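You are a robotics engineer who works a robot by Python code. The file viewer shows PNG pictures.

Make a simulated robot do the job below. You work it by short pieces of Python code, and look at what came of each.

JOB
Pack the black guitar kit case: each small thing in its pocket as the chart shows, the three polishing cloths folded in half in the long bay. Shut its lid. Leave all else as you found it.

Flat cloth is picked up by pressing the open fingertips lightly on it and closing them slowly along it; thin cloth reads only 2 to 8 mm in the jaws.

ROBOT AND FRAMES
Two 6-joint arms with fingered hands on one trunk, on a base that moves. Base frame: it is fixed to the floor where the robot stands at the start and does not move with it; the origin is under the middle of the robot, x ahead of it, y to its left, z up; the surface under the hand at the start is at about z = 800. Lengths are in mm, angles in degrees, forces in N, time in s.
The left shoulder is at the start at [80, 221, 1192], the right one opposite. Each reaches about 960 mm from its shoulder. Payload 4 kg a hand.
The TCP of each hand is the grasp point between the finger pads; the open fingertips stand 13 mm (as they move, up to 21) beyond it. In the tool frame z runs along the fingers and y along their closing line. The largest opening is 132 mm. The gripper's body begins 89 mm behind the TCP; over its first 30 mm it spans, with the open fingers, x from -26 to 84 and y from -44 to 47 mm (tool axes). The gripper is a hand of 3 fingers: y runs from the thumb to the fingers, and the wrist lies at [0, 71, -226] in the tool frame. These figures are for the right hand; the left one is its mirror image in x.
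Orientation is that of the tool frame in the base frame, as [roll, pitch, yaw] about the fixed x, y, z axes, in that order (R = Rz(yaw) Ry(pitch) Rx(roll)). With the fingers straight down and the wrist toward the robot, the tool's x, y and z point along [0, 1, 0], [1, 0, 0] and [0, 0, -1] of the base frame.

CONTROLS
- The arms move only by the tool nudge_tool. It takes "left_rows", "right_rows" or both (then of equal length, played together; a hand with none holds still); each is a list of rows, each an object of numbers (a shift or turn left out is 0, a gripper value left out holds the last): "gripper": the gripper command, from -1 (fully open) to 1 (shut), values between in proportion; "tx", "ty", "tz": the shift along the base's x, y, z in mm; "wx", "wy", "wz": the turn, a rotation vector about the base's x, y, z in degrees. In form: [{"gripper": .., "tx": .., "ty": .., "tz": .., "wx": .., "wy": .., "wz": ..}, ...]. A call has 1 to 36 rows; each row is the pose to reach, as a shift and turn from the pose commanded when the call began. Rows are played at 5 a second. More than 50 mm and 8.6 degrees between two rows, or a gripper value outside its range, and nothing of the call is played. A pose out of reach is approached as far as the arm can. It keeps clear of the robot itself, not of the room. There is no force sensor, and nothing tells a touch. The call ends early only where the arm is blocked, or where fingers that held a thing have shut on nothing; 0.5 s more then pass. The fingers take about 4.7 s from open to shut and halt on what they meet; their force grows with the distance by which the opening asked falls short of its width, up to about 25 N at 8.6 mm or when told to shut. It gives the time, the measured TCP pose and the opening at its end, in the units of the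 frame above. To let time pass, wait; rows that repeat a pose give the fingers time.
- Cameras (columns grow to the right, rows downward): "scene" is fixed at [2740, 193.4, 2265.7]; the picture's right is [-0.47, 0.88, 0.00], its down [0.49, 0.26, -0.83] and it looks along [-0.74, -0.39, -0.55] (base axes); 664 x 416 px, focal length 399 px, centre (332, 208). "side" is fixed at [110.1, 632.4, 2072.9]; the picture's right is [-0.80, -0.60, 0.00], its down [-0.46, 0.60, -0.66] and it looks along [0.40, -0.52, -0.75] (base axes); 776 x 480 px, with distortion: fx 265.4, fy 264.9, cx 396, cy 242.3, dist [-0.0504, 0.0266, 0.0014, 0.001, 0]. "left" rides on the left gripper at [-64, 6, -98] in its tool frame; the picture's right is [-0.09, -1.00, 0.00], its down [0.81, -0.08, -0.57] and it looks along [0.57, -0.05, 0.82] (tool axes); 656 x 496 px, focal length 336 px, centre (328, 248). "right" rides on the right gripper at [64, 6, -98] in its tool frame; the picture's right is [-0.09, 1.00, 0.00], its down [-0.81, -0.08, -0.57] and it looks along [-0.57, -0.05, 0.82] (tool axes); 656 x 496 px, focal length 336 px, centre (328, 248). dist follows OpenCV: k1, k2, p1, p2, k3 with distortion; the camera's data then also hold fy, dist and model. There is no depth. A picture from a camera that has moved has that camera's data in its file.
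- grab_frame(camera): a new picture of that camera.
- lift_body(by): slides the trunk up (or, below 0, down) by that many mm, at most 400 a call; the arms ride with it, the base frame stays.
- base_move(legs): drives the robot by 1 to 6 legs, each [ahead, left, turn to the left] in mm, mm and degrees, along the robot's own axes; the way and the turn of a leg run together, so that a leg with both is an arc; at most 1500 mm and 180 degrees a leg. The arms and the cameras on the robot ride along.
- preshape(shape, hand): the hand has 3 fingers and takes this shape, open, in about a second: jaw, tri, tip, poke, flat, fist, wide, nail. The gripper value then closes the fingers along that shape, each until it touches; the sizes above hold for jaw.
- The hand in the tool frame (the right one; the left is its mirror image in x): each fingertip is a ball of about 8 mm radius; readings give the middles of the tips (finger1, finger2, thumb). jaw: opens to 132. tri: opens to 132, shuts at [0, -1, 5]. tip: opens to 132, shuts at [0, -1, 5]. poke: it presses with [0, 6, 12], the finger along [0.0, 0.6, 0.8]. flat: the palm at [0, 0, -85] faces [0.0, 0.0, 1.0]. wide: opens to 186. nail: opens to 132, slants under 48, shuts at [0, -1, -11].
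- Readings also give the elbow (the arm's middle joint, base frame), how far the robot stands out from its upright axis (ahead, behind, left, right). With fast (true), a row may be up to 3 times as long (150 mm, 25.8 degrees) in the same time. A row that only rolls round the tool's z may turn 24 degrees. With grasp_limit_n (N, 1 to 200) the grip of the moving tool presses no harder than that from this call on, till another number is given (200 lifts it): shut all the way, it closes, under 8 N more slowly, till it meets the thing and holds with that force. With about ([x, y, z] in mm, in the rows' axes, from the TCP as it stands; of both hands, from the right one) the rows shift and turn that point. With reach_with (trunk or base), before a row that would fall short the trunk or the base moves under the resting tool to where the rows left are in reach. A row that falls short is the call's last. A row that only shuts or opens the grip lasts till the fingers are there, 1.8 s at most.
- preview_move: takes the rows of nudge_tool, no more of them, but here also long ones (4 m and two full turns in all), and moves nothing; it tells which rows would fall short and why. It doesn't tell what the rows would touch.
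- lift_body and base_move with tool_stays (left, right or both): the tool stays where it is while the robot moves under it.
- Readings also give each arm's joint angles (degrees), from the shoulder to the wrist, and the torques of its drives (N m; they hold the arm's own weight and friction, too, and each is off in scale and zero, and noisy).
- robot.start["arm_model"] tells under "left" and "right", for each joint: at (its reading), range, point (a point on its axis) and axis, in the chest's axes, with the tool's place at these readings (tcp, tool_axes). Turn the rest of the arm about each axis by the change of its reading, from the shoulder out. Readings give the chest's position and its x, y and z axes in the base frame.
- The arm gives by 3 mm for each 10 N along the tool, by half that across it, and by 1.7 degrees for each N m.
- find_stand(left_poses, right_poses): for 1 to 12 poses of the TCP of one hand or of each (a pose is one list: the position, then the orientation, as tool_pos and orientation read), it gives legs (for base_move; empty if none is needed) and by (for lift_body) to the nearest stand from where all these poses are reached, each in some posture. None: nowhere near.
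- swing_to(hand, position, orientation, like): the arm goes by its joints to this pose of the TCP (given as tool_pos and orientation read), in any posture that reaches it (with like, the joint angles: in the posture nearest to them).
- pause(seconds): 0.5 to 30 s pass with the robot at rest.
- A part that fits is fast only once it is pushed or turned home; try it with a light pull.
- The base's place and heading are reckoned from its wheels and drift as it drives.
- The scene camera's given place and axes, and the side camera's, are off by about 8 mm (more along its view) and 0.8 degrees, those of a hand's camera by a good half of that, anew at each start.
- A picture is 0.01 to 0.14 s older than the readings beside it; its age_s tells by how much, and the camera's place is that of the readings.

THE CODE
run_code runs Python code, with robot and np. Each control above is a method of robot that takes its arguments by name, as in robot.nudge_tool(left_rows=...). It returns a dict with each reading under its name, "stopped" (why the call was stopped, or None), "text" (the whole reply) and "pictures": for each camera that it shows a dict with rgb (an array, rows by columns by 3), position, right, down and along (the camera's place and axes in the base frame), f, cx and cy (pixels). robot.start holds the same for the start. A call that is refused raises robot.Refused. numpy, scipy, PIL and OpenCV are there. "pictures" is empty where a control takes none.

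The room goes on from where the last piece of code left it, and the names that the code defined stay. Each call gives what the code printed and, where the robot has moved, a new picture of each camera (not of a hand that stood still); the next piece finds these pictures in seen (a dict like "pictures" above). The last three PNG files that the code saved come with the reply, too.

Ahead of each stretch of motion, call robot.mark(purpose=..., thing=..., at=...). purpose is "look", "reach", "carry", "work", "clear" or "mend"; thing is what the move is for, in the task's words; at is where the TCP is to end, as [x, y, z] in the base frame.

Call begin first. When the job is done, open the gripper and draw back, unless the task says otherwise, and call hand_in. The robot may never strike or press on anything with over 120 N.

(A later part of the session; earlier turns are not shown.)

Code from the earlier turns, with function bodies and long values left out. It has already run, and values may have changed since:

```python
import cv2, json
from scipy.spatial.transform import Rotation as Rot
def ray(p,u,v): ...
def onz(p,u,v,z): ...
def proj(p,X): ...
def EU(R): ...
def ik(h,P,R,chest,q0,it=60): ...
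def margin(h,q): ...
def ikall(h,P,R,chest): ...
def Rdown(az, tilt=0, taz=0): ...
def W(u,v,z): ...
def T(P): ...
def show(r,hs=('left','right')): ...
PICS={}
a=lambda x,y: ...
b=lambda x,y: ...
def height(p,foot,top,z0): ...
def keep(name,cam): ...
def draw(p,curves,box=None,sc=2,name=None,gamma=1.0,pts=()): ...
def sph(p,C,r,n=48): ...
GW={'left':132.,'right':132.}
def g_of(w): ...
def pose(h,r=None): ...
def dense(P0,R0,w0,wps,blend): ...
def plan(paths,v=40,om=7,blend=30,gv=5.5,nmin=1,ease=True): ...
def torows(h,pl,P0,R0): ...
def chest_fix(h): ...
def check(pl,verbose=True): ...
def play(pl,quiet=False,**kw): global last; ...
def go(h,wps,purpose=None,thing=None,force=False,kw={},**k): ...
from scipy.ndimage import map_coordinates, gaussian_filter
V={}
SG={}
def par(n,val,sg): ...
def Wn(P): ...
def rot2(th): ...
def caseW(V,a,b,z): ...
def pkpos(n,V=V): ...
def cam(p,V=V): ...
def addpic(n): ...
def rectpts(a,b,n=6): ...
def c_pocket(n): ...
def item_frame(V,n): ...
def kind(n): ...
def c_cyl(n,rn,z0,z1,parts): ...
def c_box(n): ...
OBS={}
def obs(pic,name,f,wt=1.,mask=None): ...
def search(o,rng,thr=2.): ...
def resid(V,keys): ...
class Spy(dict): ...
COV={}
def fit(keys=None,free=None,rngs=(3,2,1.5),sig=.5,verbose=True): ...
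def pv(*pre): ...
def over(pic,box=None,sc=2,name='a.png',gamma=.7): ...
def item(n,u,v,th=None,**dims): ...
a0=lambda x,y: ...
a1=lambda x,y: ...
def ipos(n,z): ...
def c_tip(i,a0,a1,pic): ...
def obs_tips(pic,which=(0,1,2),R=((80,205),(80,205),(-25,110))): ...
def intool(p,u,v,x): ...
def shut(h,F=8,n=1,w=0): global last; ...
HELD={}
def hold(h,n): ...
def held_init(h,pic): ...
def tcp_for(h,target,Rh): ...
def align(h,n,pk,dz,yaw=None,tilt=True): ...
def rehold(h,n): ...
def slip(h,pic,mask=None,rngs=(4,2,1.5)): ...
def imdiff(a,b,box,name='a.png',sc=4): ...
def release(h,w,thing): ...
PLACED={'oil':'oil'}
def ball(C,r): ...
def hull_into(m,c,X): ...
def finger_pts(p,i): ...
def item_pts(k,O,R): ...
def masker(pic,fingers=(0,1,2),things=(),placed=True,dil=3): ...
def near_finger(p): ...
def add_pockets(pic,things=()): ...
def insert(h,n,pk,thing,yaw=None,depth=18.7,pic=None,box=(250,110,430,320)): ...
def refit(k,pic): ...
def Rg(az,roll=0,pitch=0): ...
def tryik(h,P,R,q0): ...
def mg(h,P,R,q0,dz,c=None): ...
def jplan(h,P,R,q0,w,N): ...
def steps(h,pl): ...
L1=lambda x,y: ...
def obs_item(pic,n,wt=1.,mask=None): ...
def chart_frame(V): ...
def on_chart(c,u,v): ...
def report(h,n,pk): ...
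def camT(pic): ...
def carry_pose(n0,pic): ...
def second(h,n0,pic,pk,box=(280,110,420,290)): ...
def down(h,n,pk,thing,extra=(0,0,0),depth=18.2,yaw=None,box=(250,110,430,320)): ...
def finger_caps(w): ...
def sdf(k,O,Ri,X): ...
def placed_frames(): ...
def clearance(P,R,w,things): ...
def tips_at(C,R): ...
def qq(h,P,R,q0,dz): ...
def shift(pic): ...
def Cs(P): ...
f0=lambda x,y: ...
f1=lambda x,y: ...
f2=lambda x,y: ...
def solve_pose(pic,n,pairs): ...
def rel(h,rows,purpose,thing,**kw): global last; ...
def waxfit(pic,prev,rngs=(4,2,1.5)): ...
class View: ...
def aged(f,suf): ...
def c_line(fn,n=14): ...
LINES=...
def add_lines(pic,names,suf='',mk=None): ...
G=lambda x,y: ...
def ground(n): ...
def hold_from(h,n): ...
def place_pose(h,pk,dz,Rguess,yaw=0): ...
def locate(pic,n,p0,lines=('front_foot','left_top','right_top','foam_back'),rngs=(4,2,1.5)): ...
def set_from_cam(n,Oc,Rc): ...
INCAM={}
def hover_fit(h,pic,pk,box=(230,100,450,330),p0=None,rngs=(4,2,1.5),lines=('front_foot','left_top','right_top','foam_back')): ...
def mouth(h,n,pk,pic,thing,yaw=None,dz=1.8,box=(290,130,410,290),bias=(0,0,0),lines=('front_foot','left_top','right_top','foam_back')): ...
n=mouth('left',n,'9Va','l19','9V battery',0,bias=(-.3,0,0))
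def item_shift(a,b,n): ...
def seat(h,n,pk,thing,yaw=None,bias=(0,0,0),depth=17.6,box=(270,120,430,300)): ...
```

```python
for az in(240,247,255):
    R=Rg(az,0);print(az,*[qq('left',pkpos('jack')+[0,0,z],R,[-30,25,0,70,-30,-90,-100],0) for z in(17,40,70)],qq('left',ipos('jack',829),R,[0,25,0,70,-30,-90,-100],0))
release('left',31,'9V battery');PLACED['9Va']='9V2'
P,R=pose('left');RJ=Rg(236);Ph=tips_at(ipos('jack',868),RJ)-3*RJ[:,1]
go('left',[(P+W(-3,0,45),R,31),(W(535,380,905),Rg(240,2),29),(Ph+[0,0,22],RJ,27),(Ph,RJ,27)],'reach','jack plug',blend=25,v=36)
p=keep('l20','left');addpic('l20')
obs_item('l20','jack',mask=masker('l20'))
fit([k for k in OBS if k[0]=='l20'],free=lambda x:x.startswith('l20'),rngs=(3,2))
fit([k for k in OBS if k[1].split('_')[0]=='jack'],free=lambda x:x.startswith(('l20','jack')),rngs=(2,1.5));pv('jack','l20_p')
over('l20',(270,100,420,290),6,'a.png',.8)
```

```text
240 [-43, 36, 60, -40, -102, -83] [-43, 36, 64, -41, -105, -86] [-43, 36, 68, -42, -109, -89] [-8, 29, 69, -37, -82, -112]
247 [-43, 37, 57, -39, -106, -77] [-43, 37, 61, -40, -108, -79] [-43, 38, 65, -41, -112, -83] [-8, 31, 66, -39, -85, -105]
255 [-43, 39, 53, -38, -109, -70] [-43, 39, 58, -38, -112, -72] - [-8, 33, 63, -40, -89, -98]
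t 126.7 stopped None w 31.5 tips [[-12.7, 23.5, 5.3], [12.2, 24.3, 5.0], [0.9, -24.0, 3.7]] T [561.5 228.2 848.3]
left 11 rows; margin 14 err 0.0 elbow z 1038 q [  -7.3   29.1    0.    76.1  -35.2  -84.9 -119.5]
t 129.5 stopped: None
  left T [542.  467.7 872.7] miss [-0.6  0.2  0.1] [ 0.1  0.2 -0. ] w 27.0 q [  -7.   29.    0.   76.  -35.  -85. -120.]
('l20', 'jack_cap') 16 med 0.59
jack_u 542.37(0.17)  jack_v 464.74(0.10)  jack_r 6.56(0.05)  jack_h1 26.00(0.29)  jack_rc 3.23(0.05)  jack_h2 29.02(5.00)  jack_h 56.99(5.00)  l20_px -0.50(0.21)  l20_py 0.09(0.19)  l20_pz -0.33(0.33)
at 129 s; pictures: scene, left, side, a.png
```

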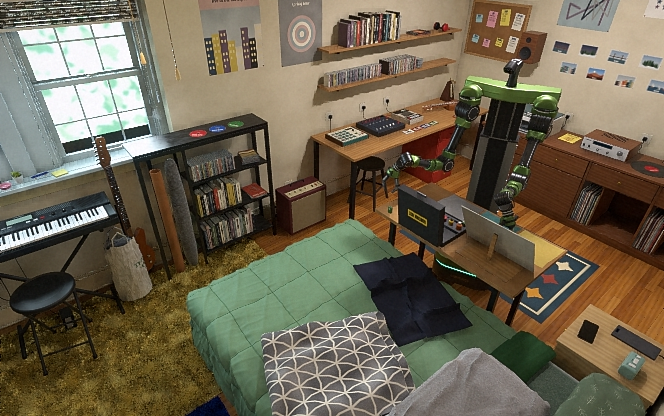

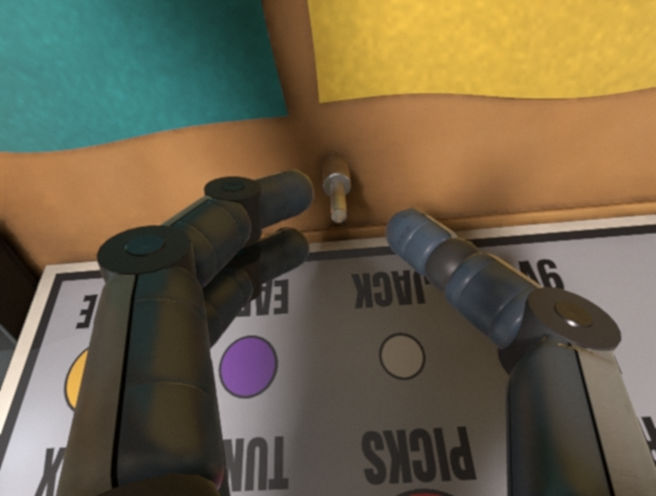

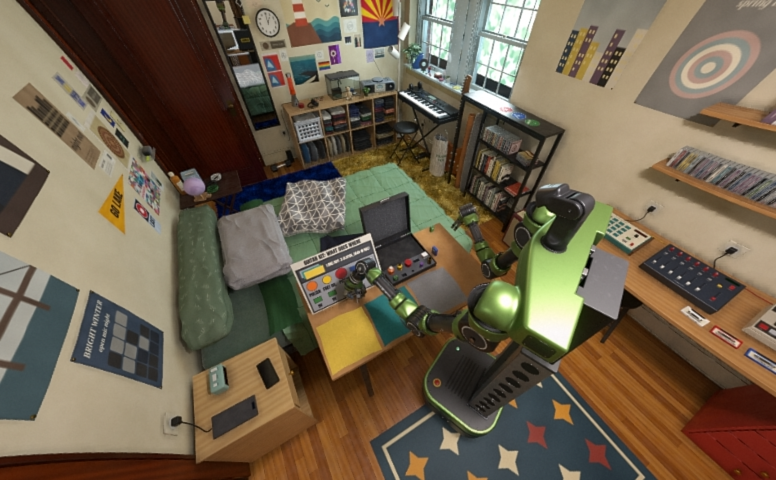

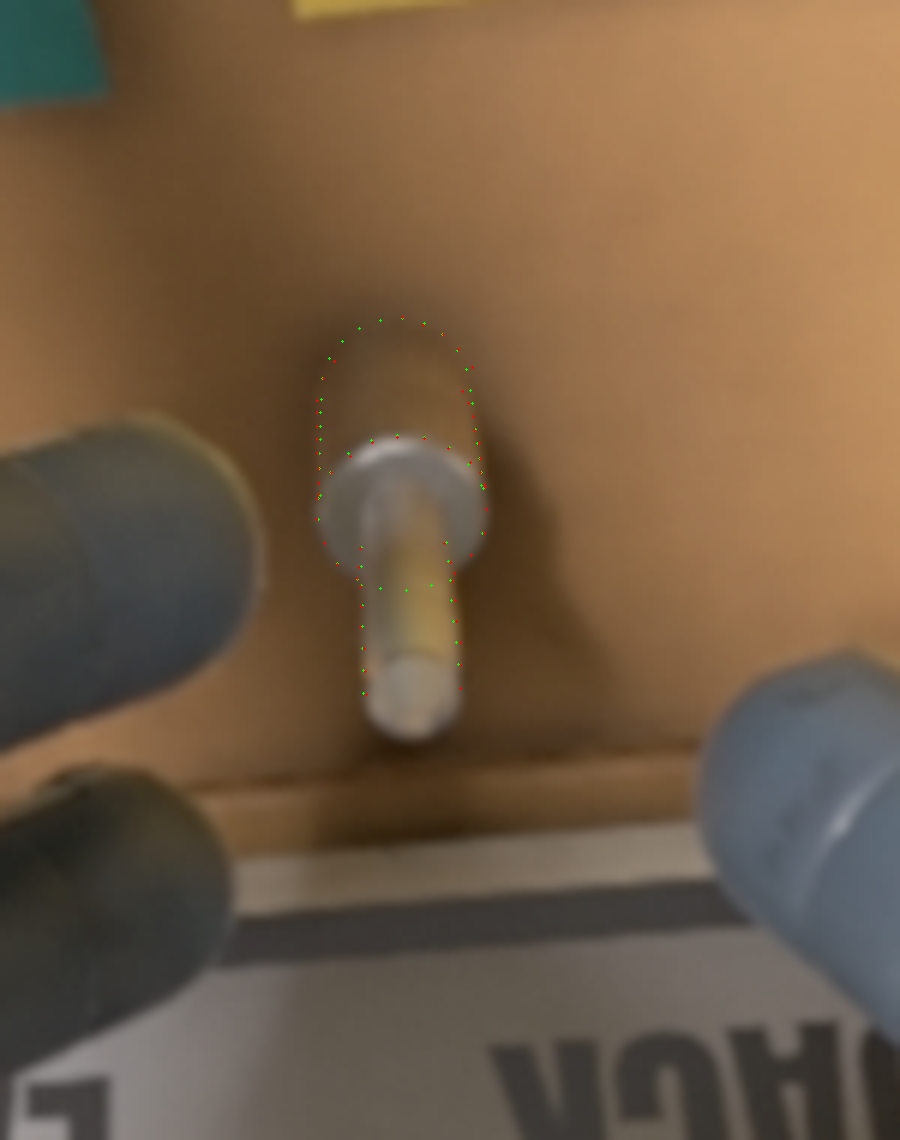

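```python
RJ=Rg(236)
Pj=tips_at(ipos('jack',V['zt']+21.3),RJ)-3.3*RJ[:,1]-.7*shift('l20')
go('left',[(Pj,RJ,17)],'reach','jack plug',v=13)
p=keep('l21','left');addpic('l21');obs_item('l21','jack',mask=masker('l21',fingers=(0,),dil=1));obs_tips('l21')
fit([k for k in OBS if k[0]=='l21'],free=lambda x:x.startswith('l21'),rngs=(3,2,1.5));pv('l21')
P,R=pose('left');print('jack in tool',R.T@(ipos('jack',V['zt']+21)-P-np.array([V['l21_p'+k] for k in'xyz'])),p['tips'])
over('l21',(270,130,430,300),6,'a.png',.7)
```

```text
left 6 rows; margin 31 err 0.0 elbow z 1049 q [  -7.4   28.7    0.    69.3  -35.8  -79.  -115.4]
t 131.3 stopped: None
  left T [542.8 468.7 828.1] miss [-0.2  0.8  0.3] [ 0.1  0.2 -0. ] w 17.5 q [  -7.   29.    0.   69.  -36.  -79. -116.]
('l21', 'f1') 7 med 0.78
('l21', 'f2') 3 med 0.82
('l21', 'thumb') 9 med 1.16
l21_px -0.65(0.19)  l21_wx -0.01(0.06)  l21_py -0.47(0.14)  l21_wy 0.04(0.06)  l21_pz -0.15(0.27)  l21_wz -0.03(0.07)  l21_tip0x -0.10(0.23)  l21_tip0y -0.32(0.30)  l21_tip0z 0.04(0.38)  l21_tip1x -0.05(0.30)  l21_tip1y -0.01(0.39)  l21_tip1z 0.03(0.36)  l21_tip2x -0.17(0.29)  l21_tip2y 0.02(0.22)  l21_tip2z 0.10(0.37)
jack in tool [0.6 3.2 5. ] [[-11.7  15.9   4.9]
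 [ 12.1  16.7   5. ]
 [ -0.3 -15.7   3.6]]
at 131 s; pictures: scene, left, side, a.png
```

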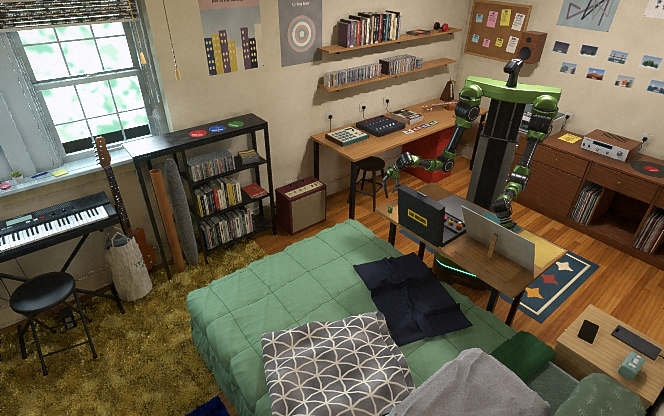

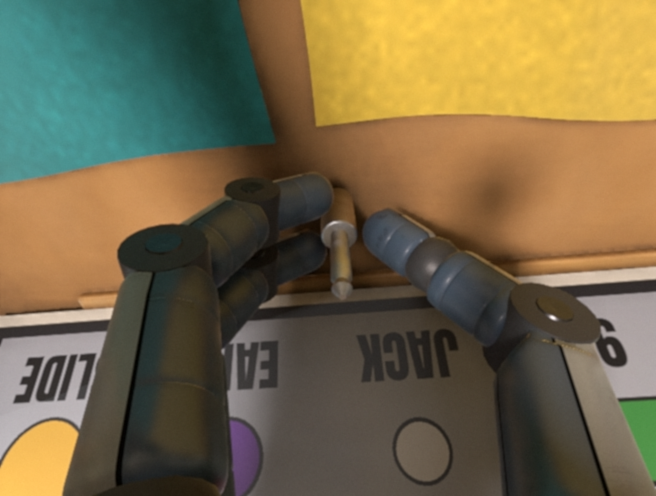

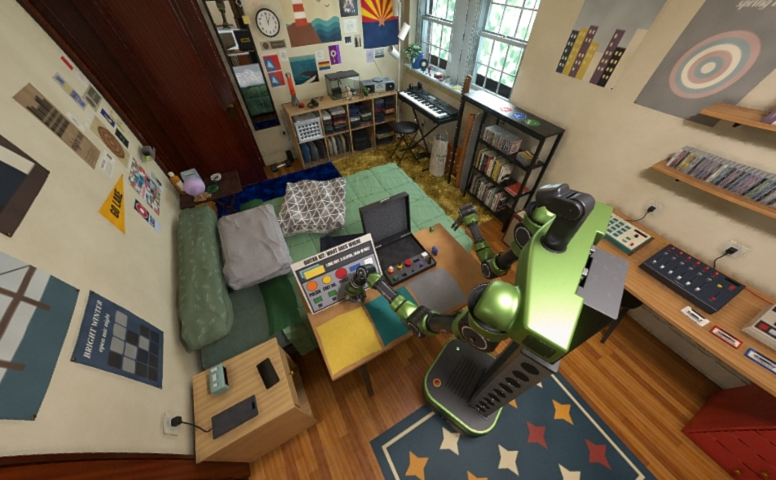

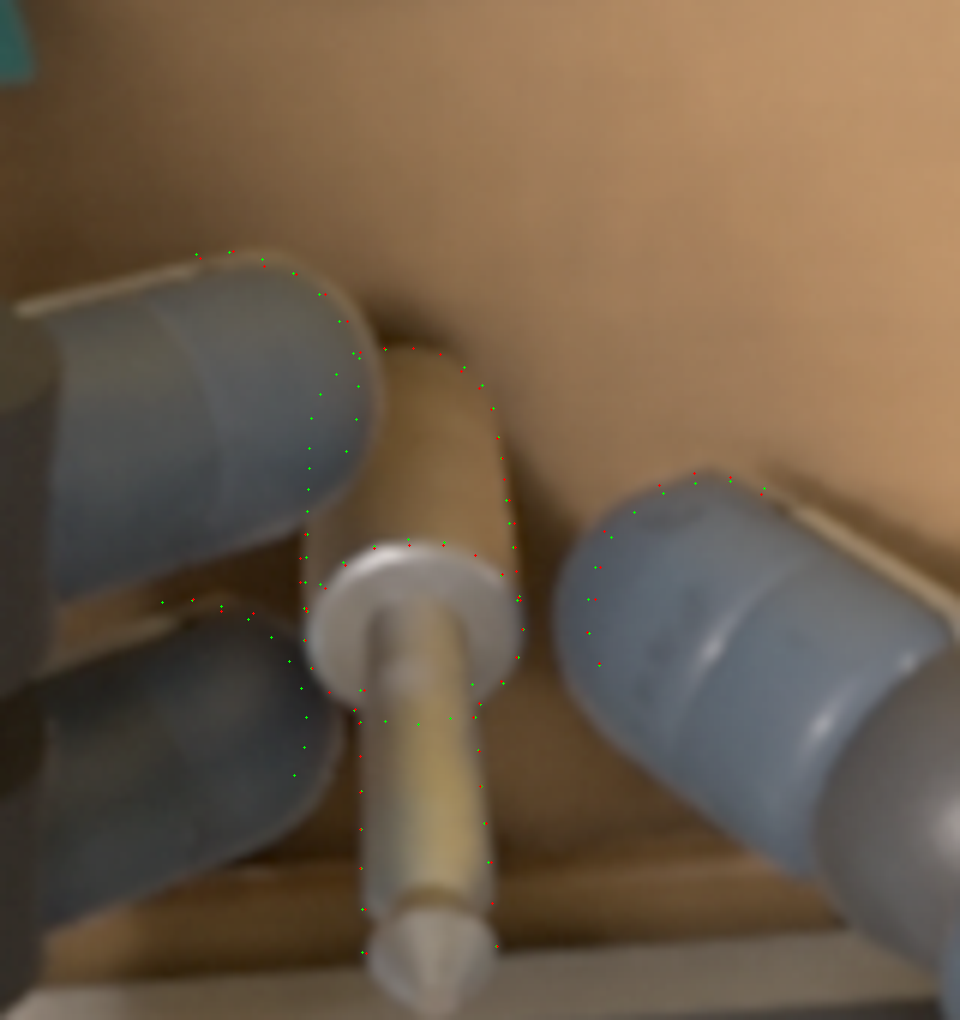

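```python
P,R=pose('left');d=R[:,0]*.5
robot.mark(purpose='reach',thing='jack plug',at=(P+d).round(1).tolist())
last=robot.nudge_tool(left_rows=[dict(tx=round(d[0],2),ty=round(d[1],2),gripper=g_of(17)),dict(tx=round(d[0],2),ty=round(d[1],2),gripper=1)],grasp_limit_n=4);GW['left']=0
print(last['stopped'],last['left_gripper_width'],last['left_fingertips'])
hold('left','jack');keep('l22','left');imdiff('l21','l22',(280,150,400,320),sc=5)
```

```text
None 3.0 [[-12.4, 10.4, 5.3], [11.7, 8.0, 5.6], [-0.2, -9.6, 4.4]]
at 133 s; pictures: scene, left, side, a.png
```

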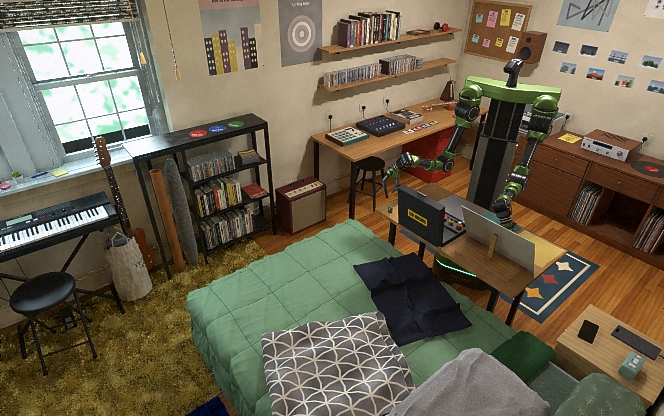

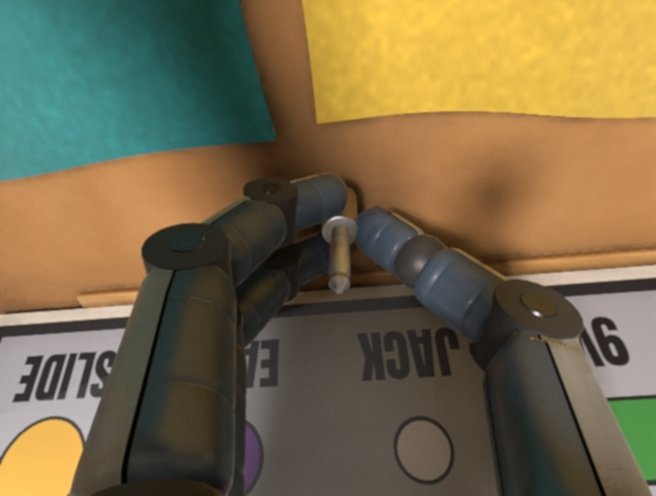

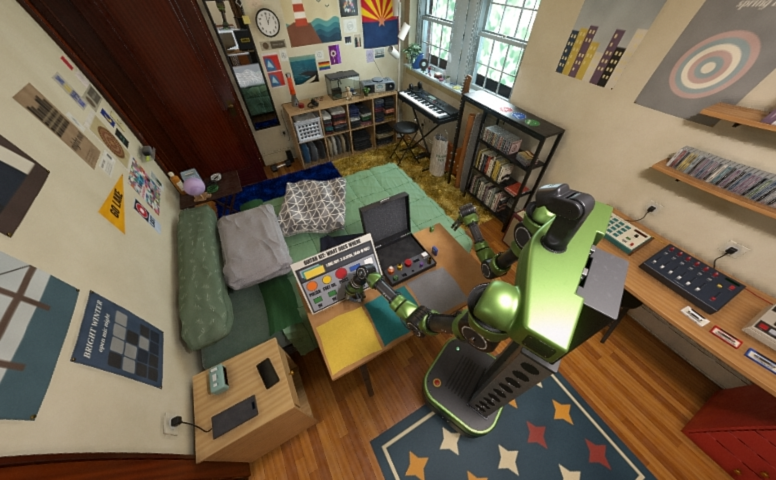

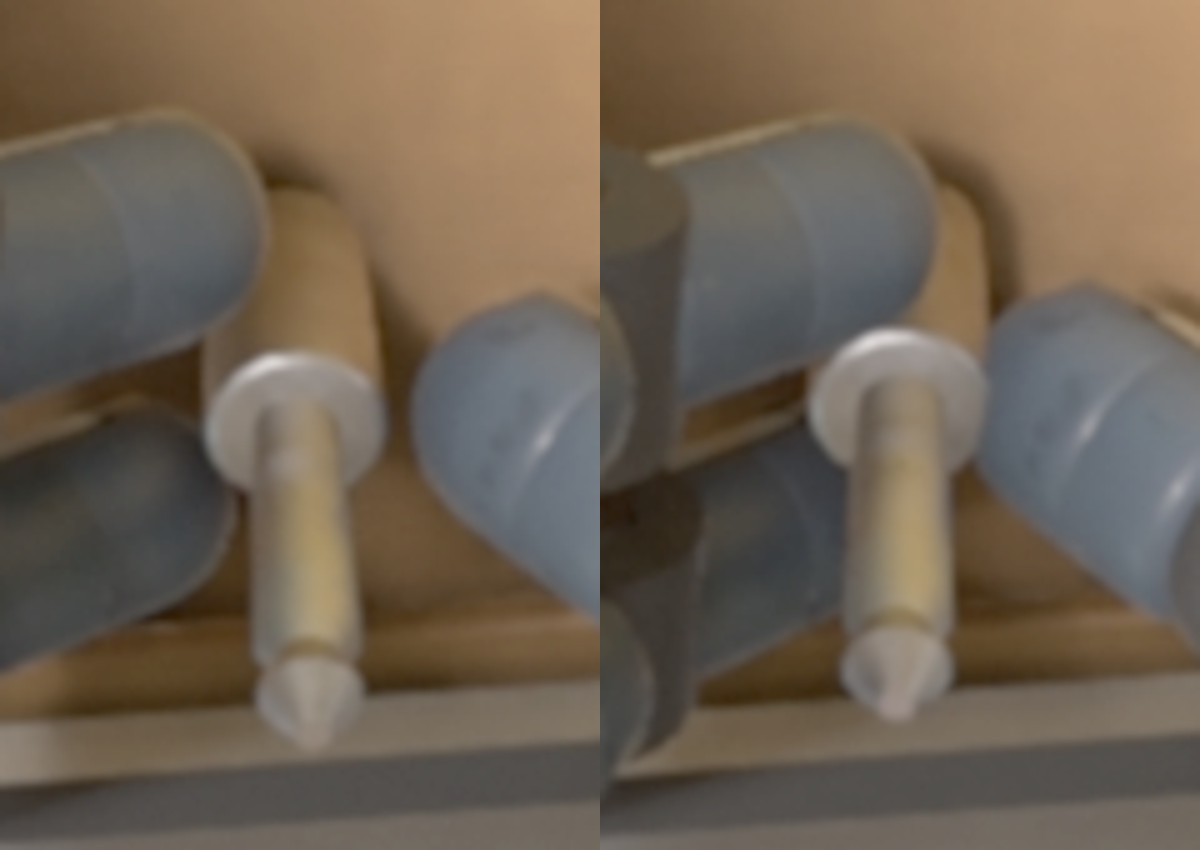

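```python
P,R=pose('left')
go('left',[(P+[0,0,8],R)],'carry','jack plug',v=5)
keep('l23','left');imdiff('l22','l23',(280,150,400,320),sc=5);print(last['left_fingertips'],last['left_gripper_width'])
```

```text
left 4 rows; margin 35 err 0.0 elbow z 1049 q [  -7.4   28.8    0.    70.4  -35.8  -80.2 -116.2]
t 134.1 stopped: None
  left T [543.8 468.7 835.7] miss [ 0.3  0.5 -0.4] [-0.  0.  0.] w 3.0 q [  -7.   29.    0.   70.  -36.  -80. -116.]
[[-12.4, 10.4, 5.3], [11.7, 8.0, 5.6], [-0.2, -9.6, 4.4]] 3.0
at 134 s; pictures: scene, left, side, a.png
```

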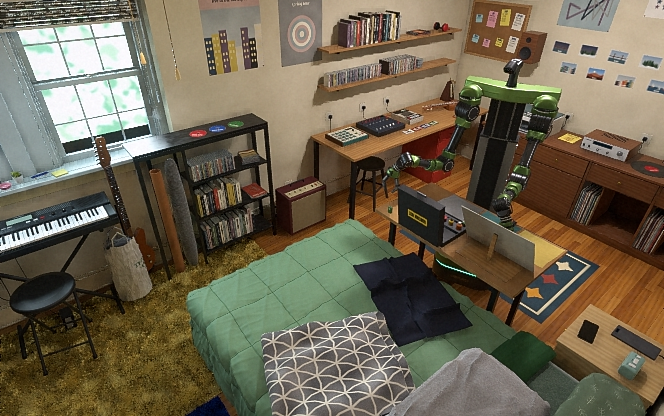

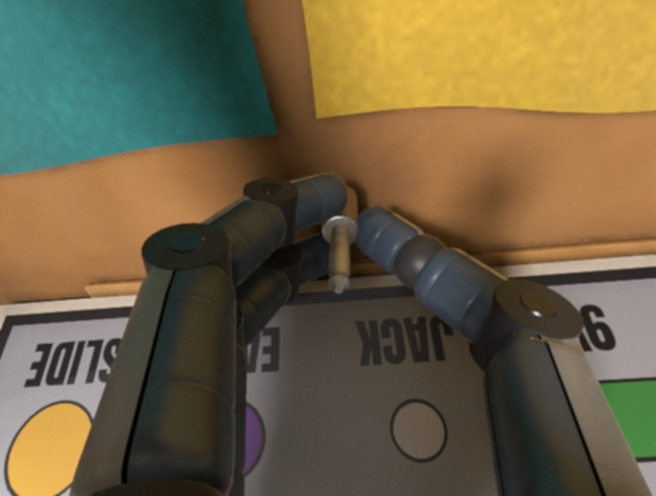

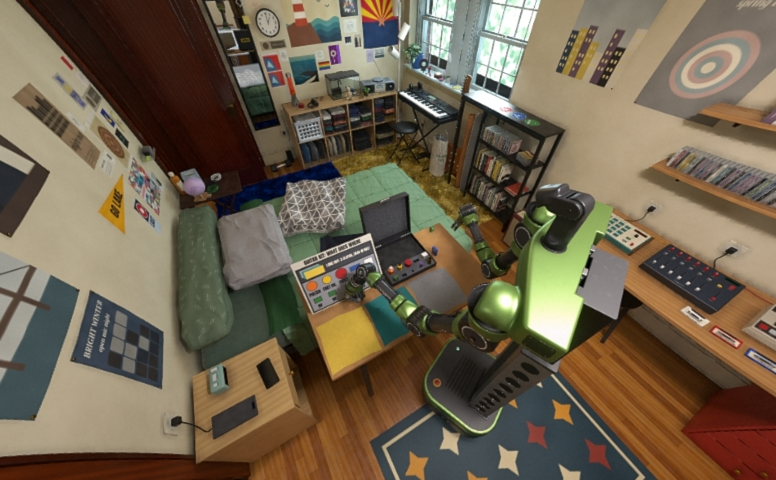

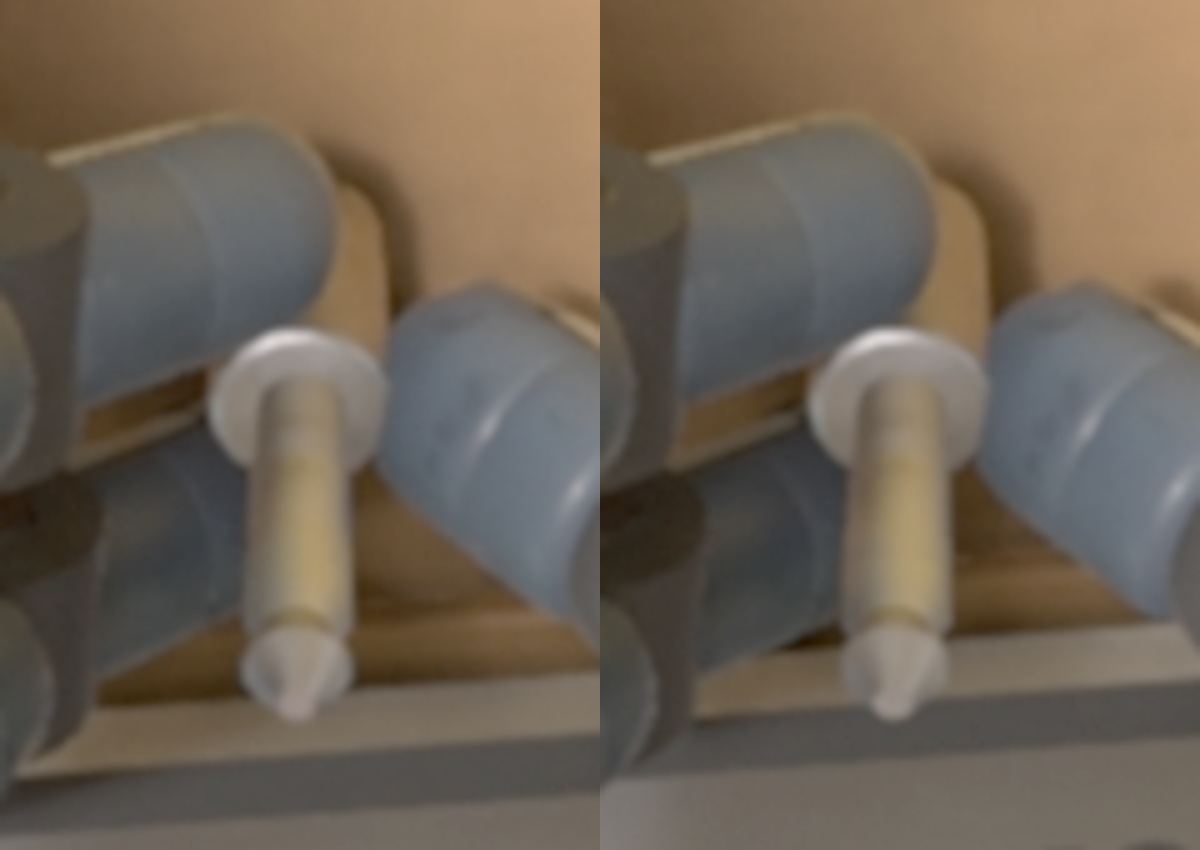

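```python
c=cam(PICS['l21']);G=lambda x,y:np.array([280+x/5-.5,150+y/5-.5])
o,d=ray(c,*G(312,737));B0=ipos('jack',V['zt']);t=((B0-o)[:2]@d[:2])/(d[:2]@d[:2]);apex=o+t*d;print('apex',apex-B0);HA=apex[2]-V['zt']
def jack_pose(pic,uv_apex,uv_ring,zring,show=True):
    """axis through the ring's middle and the tip; ring height zring known from the grasp"""
    c=cam(PICS[pic]);Cr=onz(c,*uv_ring,zring);o,d=ray(c,*uv_apex);L=HA-V['jack_h1']
    bq=(o-Cr)@d;t=-bq-np.sqrt(bq*bq-((o-Cr)@(o-Cr)-L*L));ax=(o+t*d-Cr)/L
    return Cr-ax*V['jack_h1'],ax
ring21=proj(c,B0+[0,0,V['jack_h1']]);print('ring l21 px in crop',(ring21+.5-[280,150])*5)
addpic('l23');
for k in'xyz': V['l23_p'+k]=V['l21_p'+k]
zr=V['zt']+V['jack_h1']+(PICS['l23']['tcp'][2]-PICS['l22']['tcp'][2])
O,ax=jack_pose('l23',G(293,707),ring21+np.array([3,-24])/5,zr)
P,R=pose('left');print('foot',R.T@(O-P),'axis',R.T@ax*57.3)
n=held_init('left','l23');t=T(O);Ri=Rot.from_rotvec(np.cross([0,0,1.],ax)).as_matrix();e=EU(Ri)
V[n+'_u'],V[n+'_v'],V[n+'_dz'],V[n+'_ax'],V[n+'_ay'],V[n+'_th']=t[0],t[1],t[2]-V['zt'],e[0],e[1],e[2]+24
obs_item('l23',n);over('l23',(280,150,400,320),6,'a.png',.6)
```

```text
apex [ 0.   0.1 57.8]
ring l21 px in crop [294.7 429.1]
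foot [-1.5  2.9 26.1] axis [ -0.4   2.2 -57.3]
at 134 s; pictures: a.png
```

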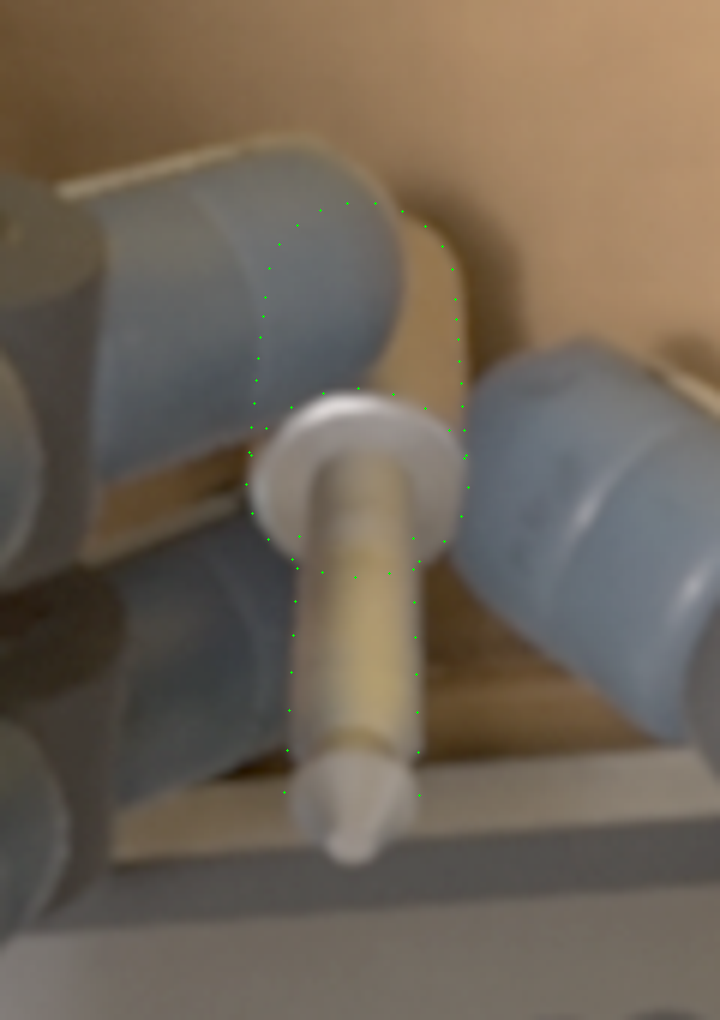

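```python
del OBS[('l23',n+'_body')],OBS[('l23',n+'_cap')]
nJ=n;P,R=pose('left');O,Ri=item_frame(V,nJ);HELD['left']=dict(n='jack',O=R.T@(O-P-np.array([V['l23_p'+k] for k in'xyz'])),R=R.T@Ri)
a,A_=camT('l23');INCAM['left']=(A_.T@(O-a),A_.T@Ri)
tg,R1=place_pose('left','jack',13,Rg(246,0),None);tg=tg-shift('l18')
go('left',[(P+W(-6,0,62),R),(W(530,260,898),Rg(238)),(tg+W(-10,10,26),R1),(tg,R1)],'carry','jack plug',blend=22,v=28)
keep('l24','left');addpic('l24');n=held_init('left','l24');set_from_cam(n,*INCAM['left'])
locate('l24',n,'l18');set_from_cam(n,*INCAM['left']);report('left',n,'jack')
obs_item('l24',n);over('l24',(280,130,400,320),6,'a.png',.55);imdiff('l23','l24',(280,150,400,320),'b.png',5)
```

```text
left 18 rows; margin 4 err 0.0 elbow z 1035 q [ -42.2   37.     0.    61.8  -38.1 -107.8  -80.9]
t 138.1 stopped: None
  left T [566.5 113.8 864.8] miss [ 0.  -1.1 -0.5] [-0.3 -0.  -0.3] w 3.2 q [ -42.   37.    0.   62.  -38. -107.  -81.]
('l24', 'ln_left_top') 1 med 0.68
('l24', 'ln_right_top') 1 med 1.67
foot-pocket [-0.8 -1.  12.9] axis(T) [-0.1  0.1 57.3] yaw 32.2 pic shift [0.  1.7 0.4]
at 138 s; pictures: scene, left, side, a.png, b.png
```

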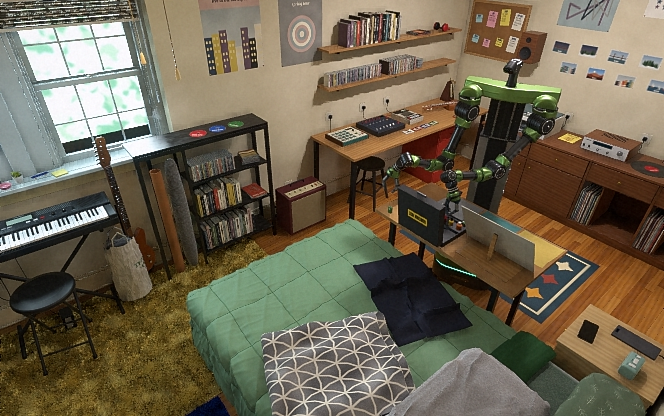

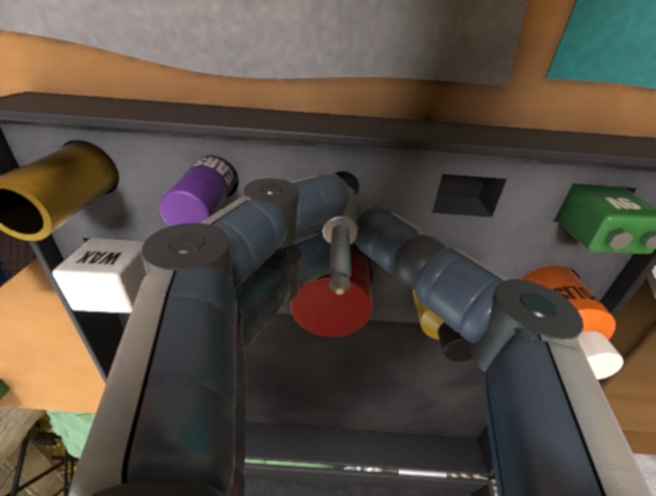

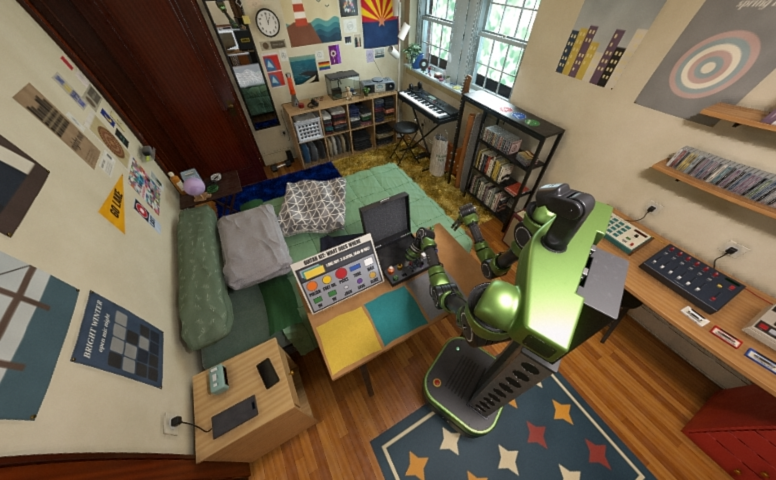

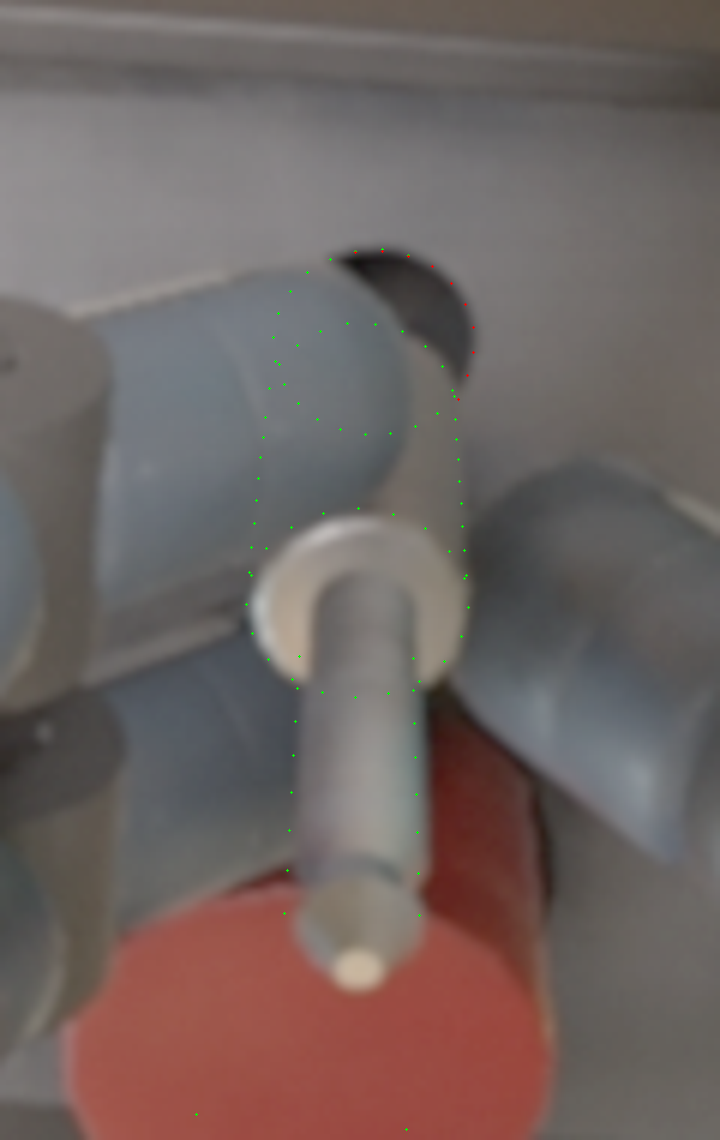

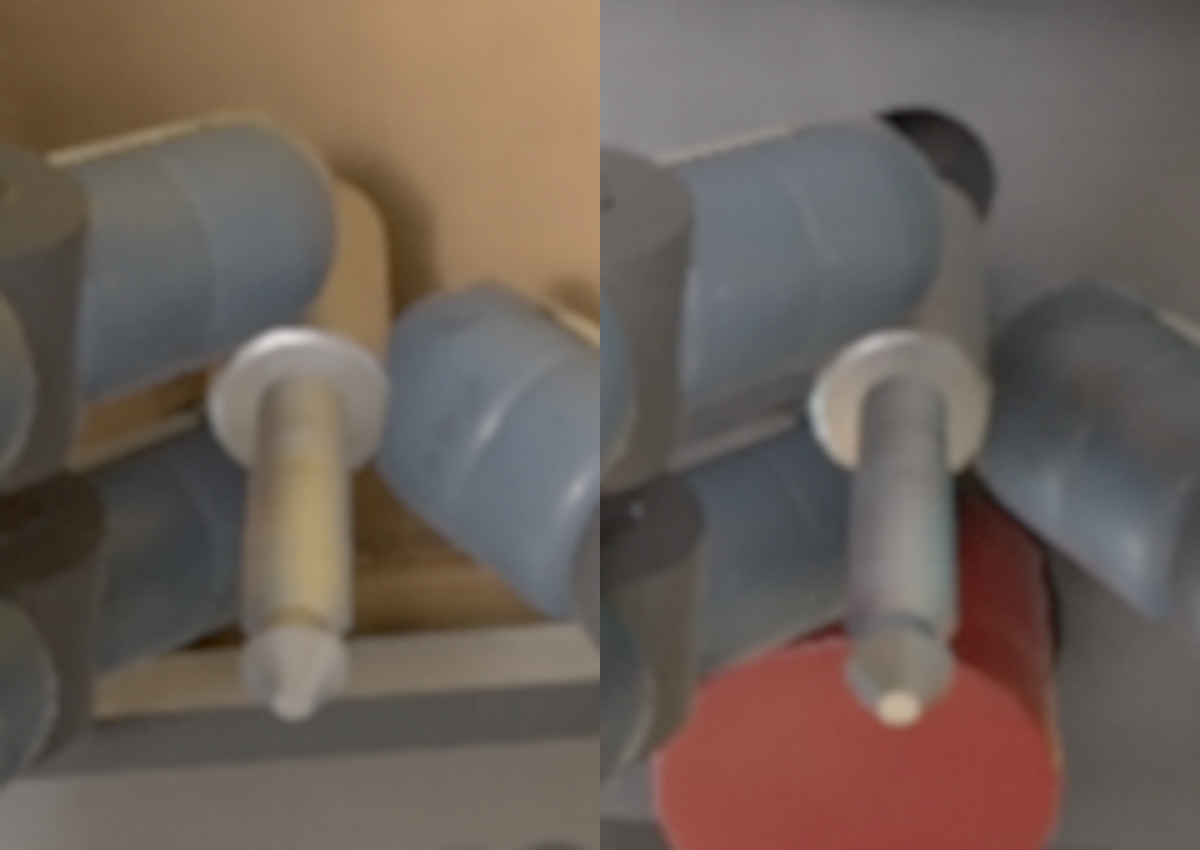

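```python
del OBS[('l24',n+'_body')],OBS[('l24',n+'_cap')]
n=mouth('left',n,'jack','l25','jack plug',None,dz=1.6,box=(300,150,390,280),bias=(-.2,0,0))
```

```text
left 4 rows; margin 8 err 0.0 elbow z 1083 q [ -42.    37.1    0.    59.7  -37.6 -105.9  -79.8]
t 139.3 stopped: None
  left T [567.2 114.9 853.9] miss [0.1 0.2 0.4] [-0.2 -0.1  0. ] w 3.2 q [ -42.   37.    0.   60.  -38. -106.  -80.]
('l25', 'ln_foam_back') 1 med 0.83
foot-pocket [-0.1 -0.8  2. ] axis(T) [-0.2  0.2 57.3] yaw 32.2 pic shift [-0.3  1.2  0.3]
at 139 s; pictures: scene, left, side, a.png
```

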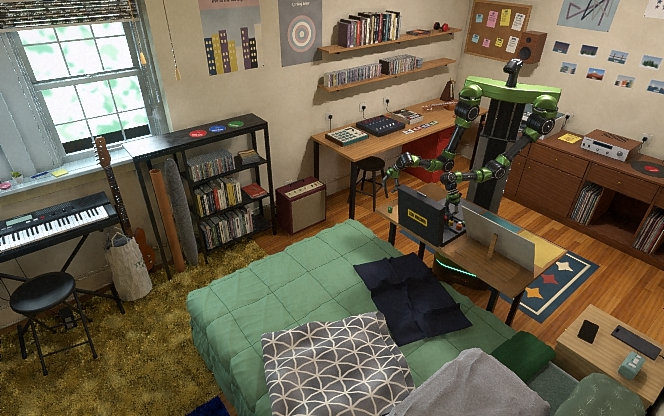

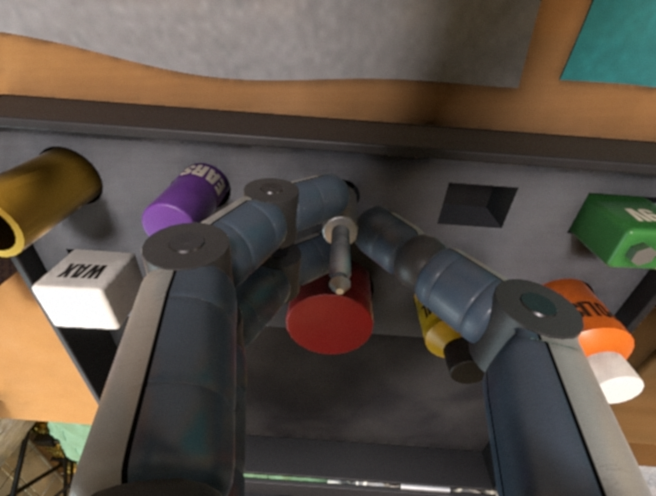

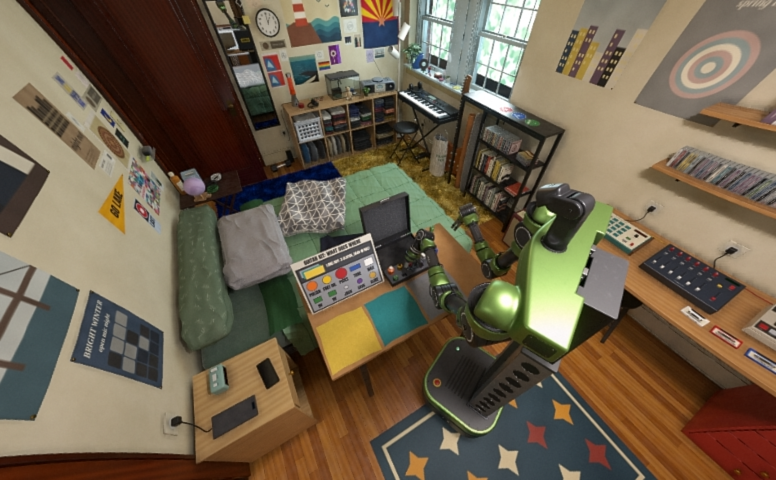

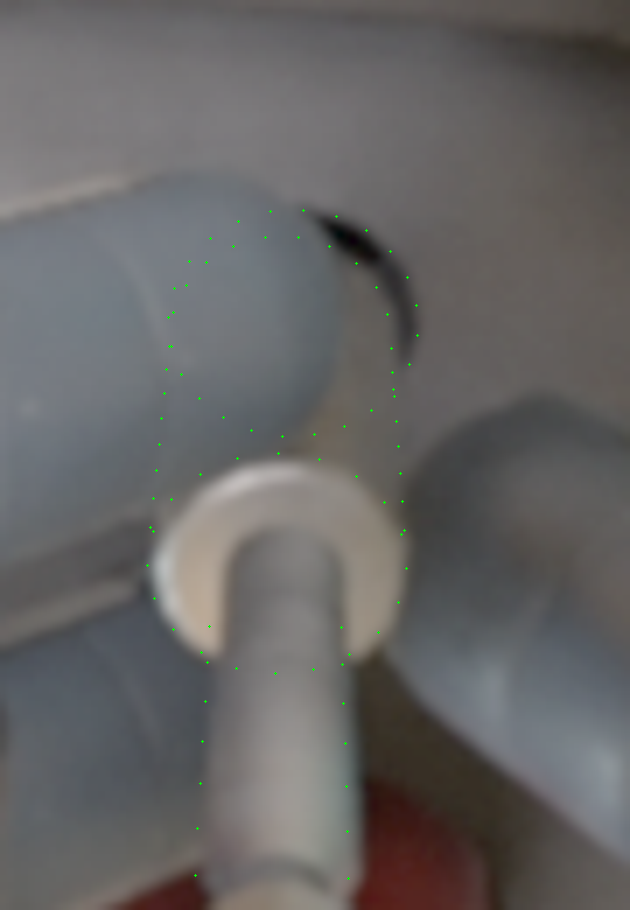

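```python
ok=seat('left',n,'jack','jack plug',bias=(0,-.45,0),depth=9.5,box=(280,140,400,320))
```

```text
t 140.2 stopped: None
  left T [567.5 114.5 848.2] miss [-0.1 -0.7  0.3] [-0.  -0.1 -0. ] w 3.2 q [ -42.   37.    0.   59.  -37. -105.  -79.]
in-hand picture shift [0 0] 0.94 short by 0.3
t 141.3 None moved [-0.5  0.4 -6.2] T [567.  114.9 842. ] w 3.8
in-hand picture shift (array([0, 1]), 0.762545108795166)
at 141 s; pictures: scene, left, side, a.png
```

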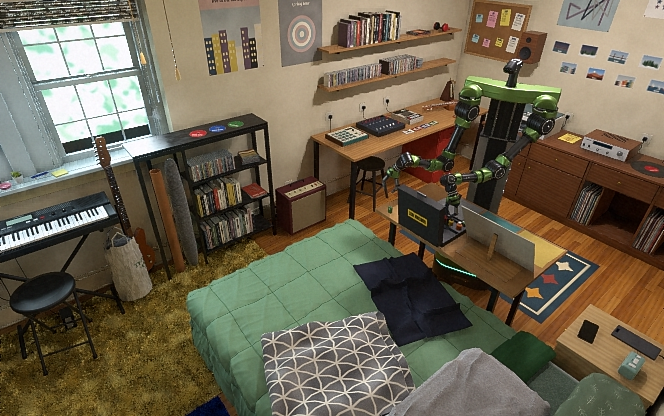

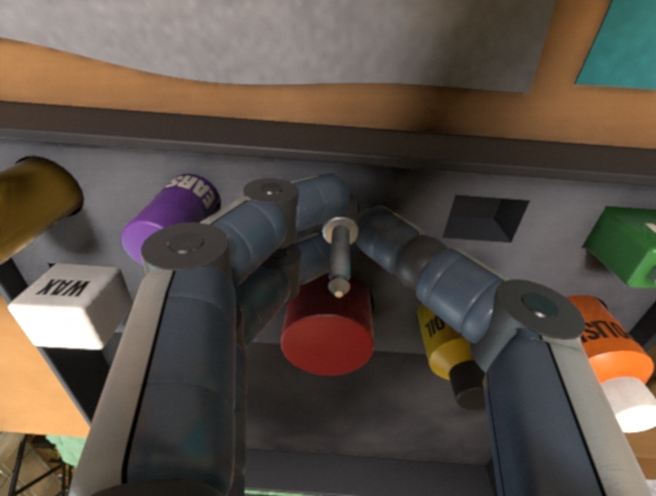

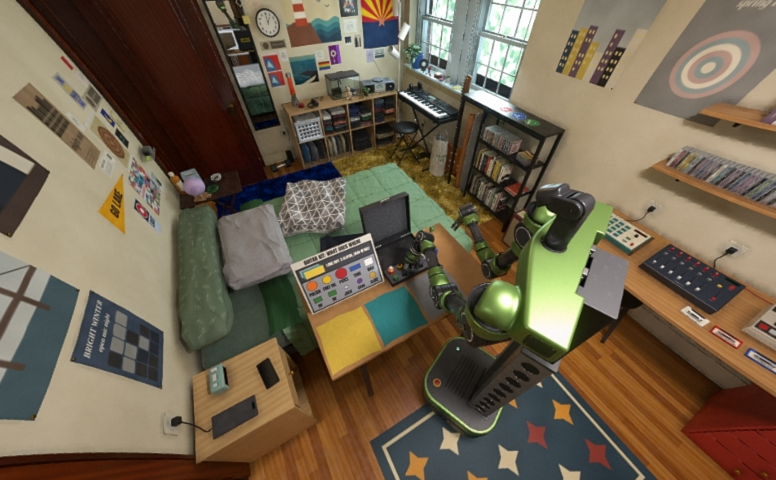

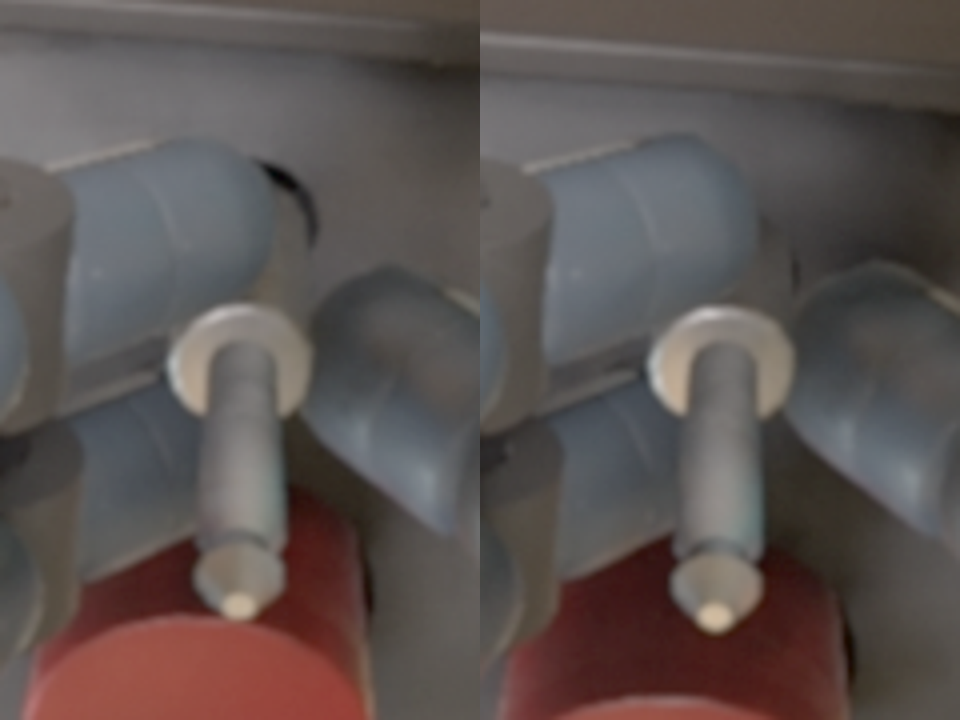

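```python
release('left',19,'jack plug');keep('l26','left')
c=cam(PICS['l26'] | {'name':'l25'})
draw(PICS['l26'],[(proj(c,np.array([pkpos('jack')+[0,0,z] for z in(-18.3+26,-18.3+57.8)])),(0,255,0))],(270,140,420,320),6,'a.png',.55);
```

```text
t 142.4 stopped None w 18.0 tips [[-12.3, 16.7, 4.4], [12.0, 16.6, 5.5], [0.0, -17.2, 4.5]] T [567.1 114.8 842.2]
at 143 s; pictures: scene, left, side, a.png
```

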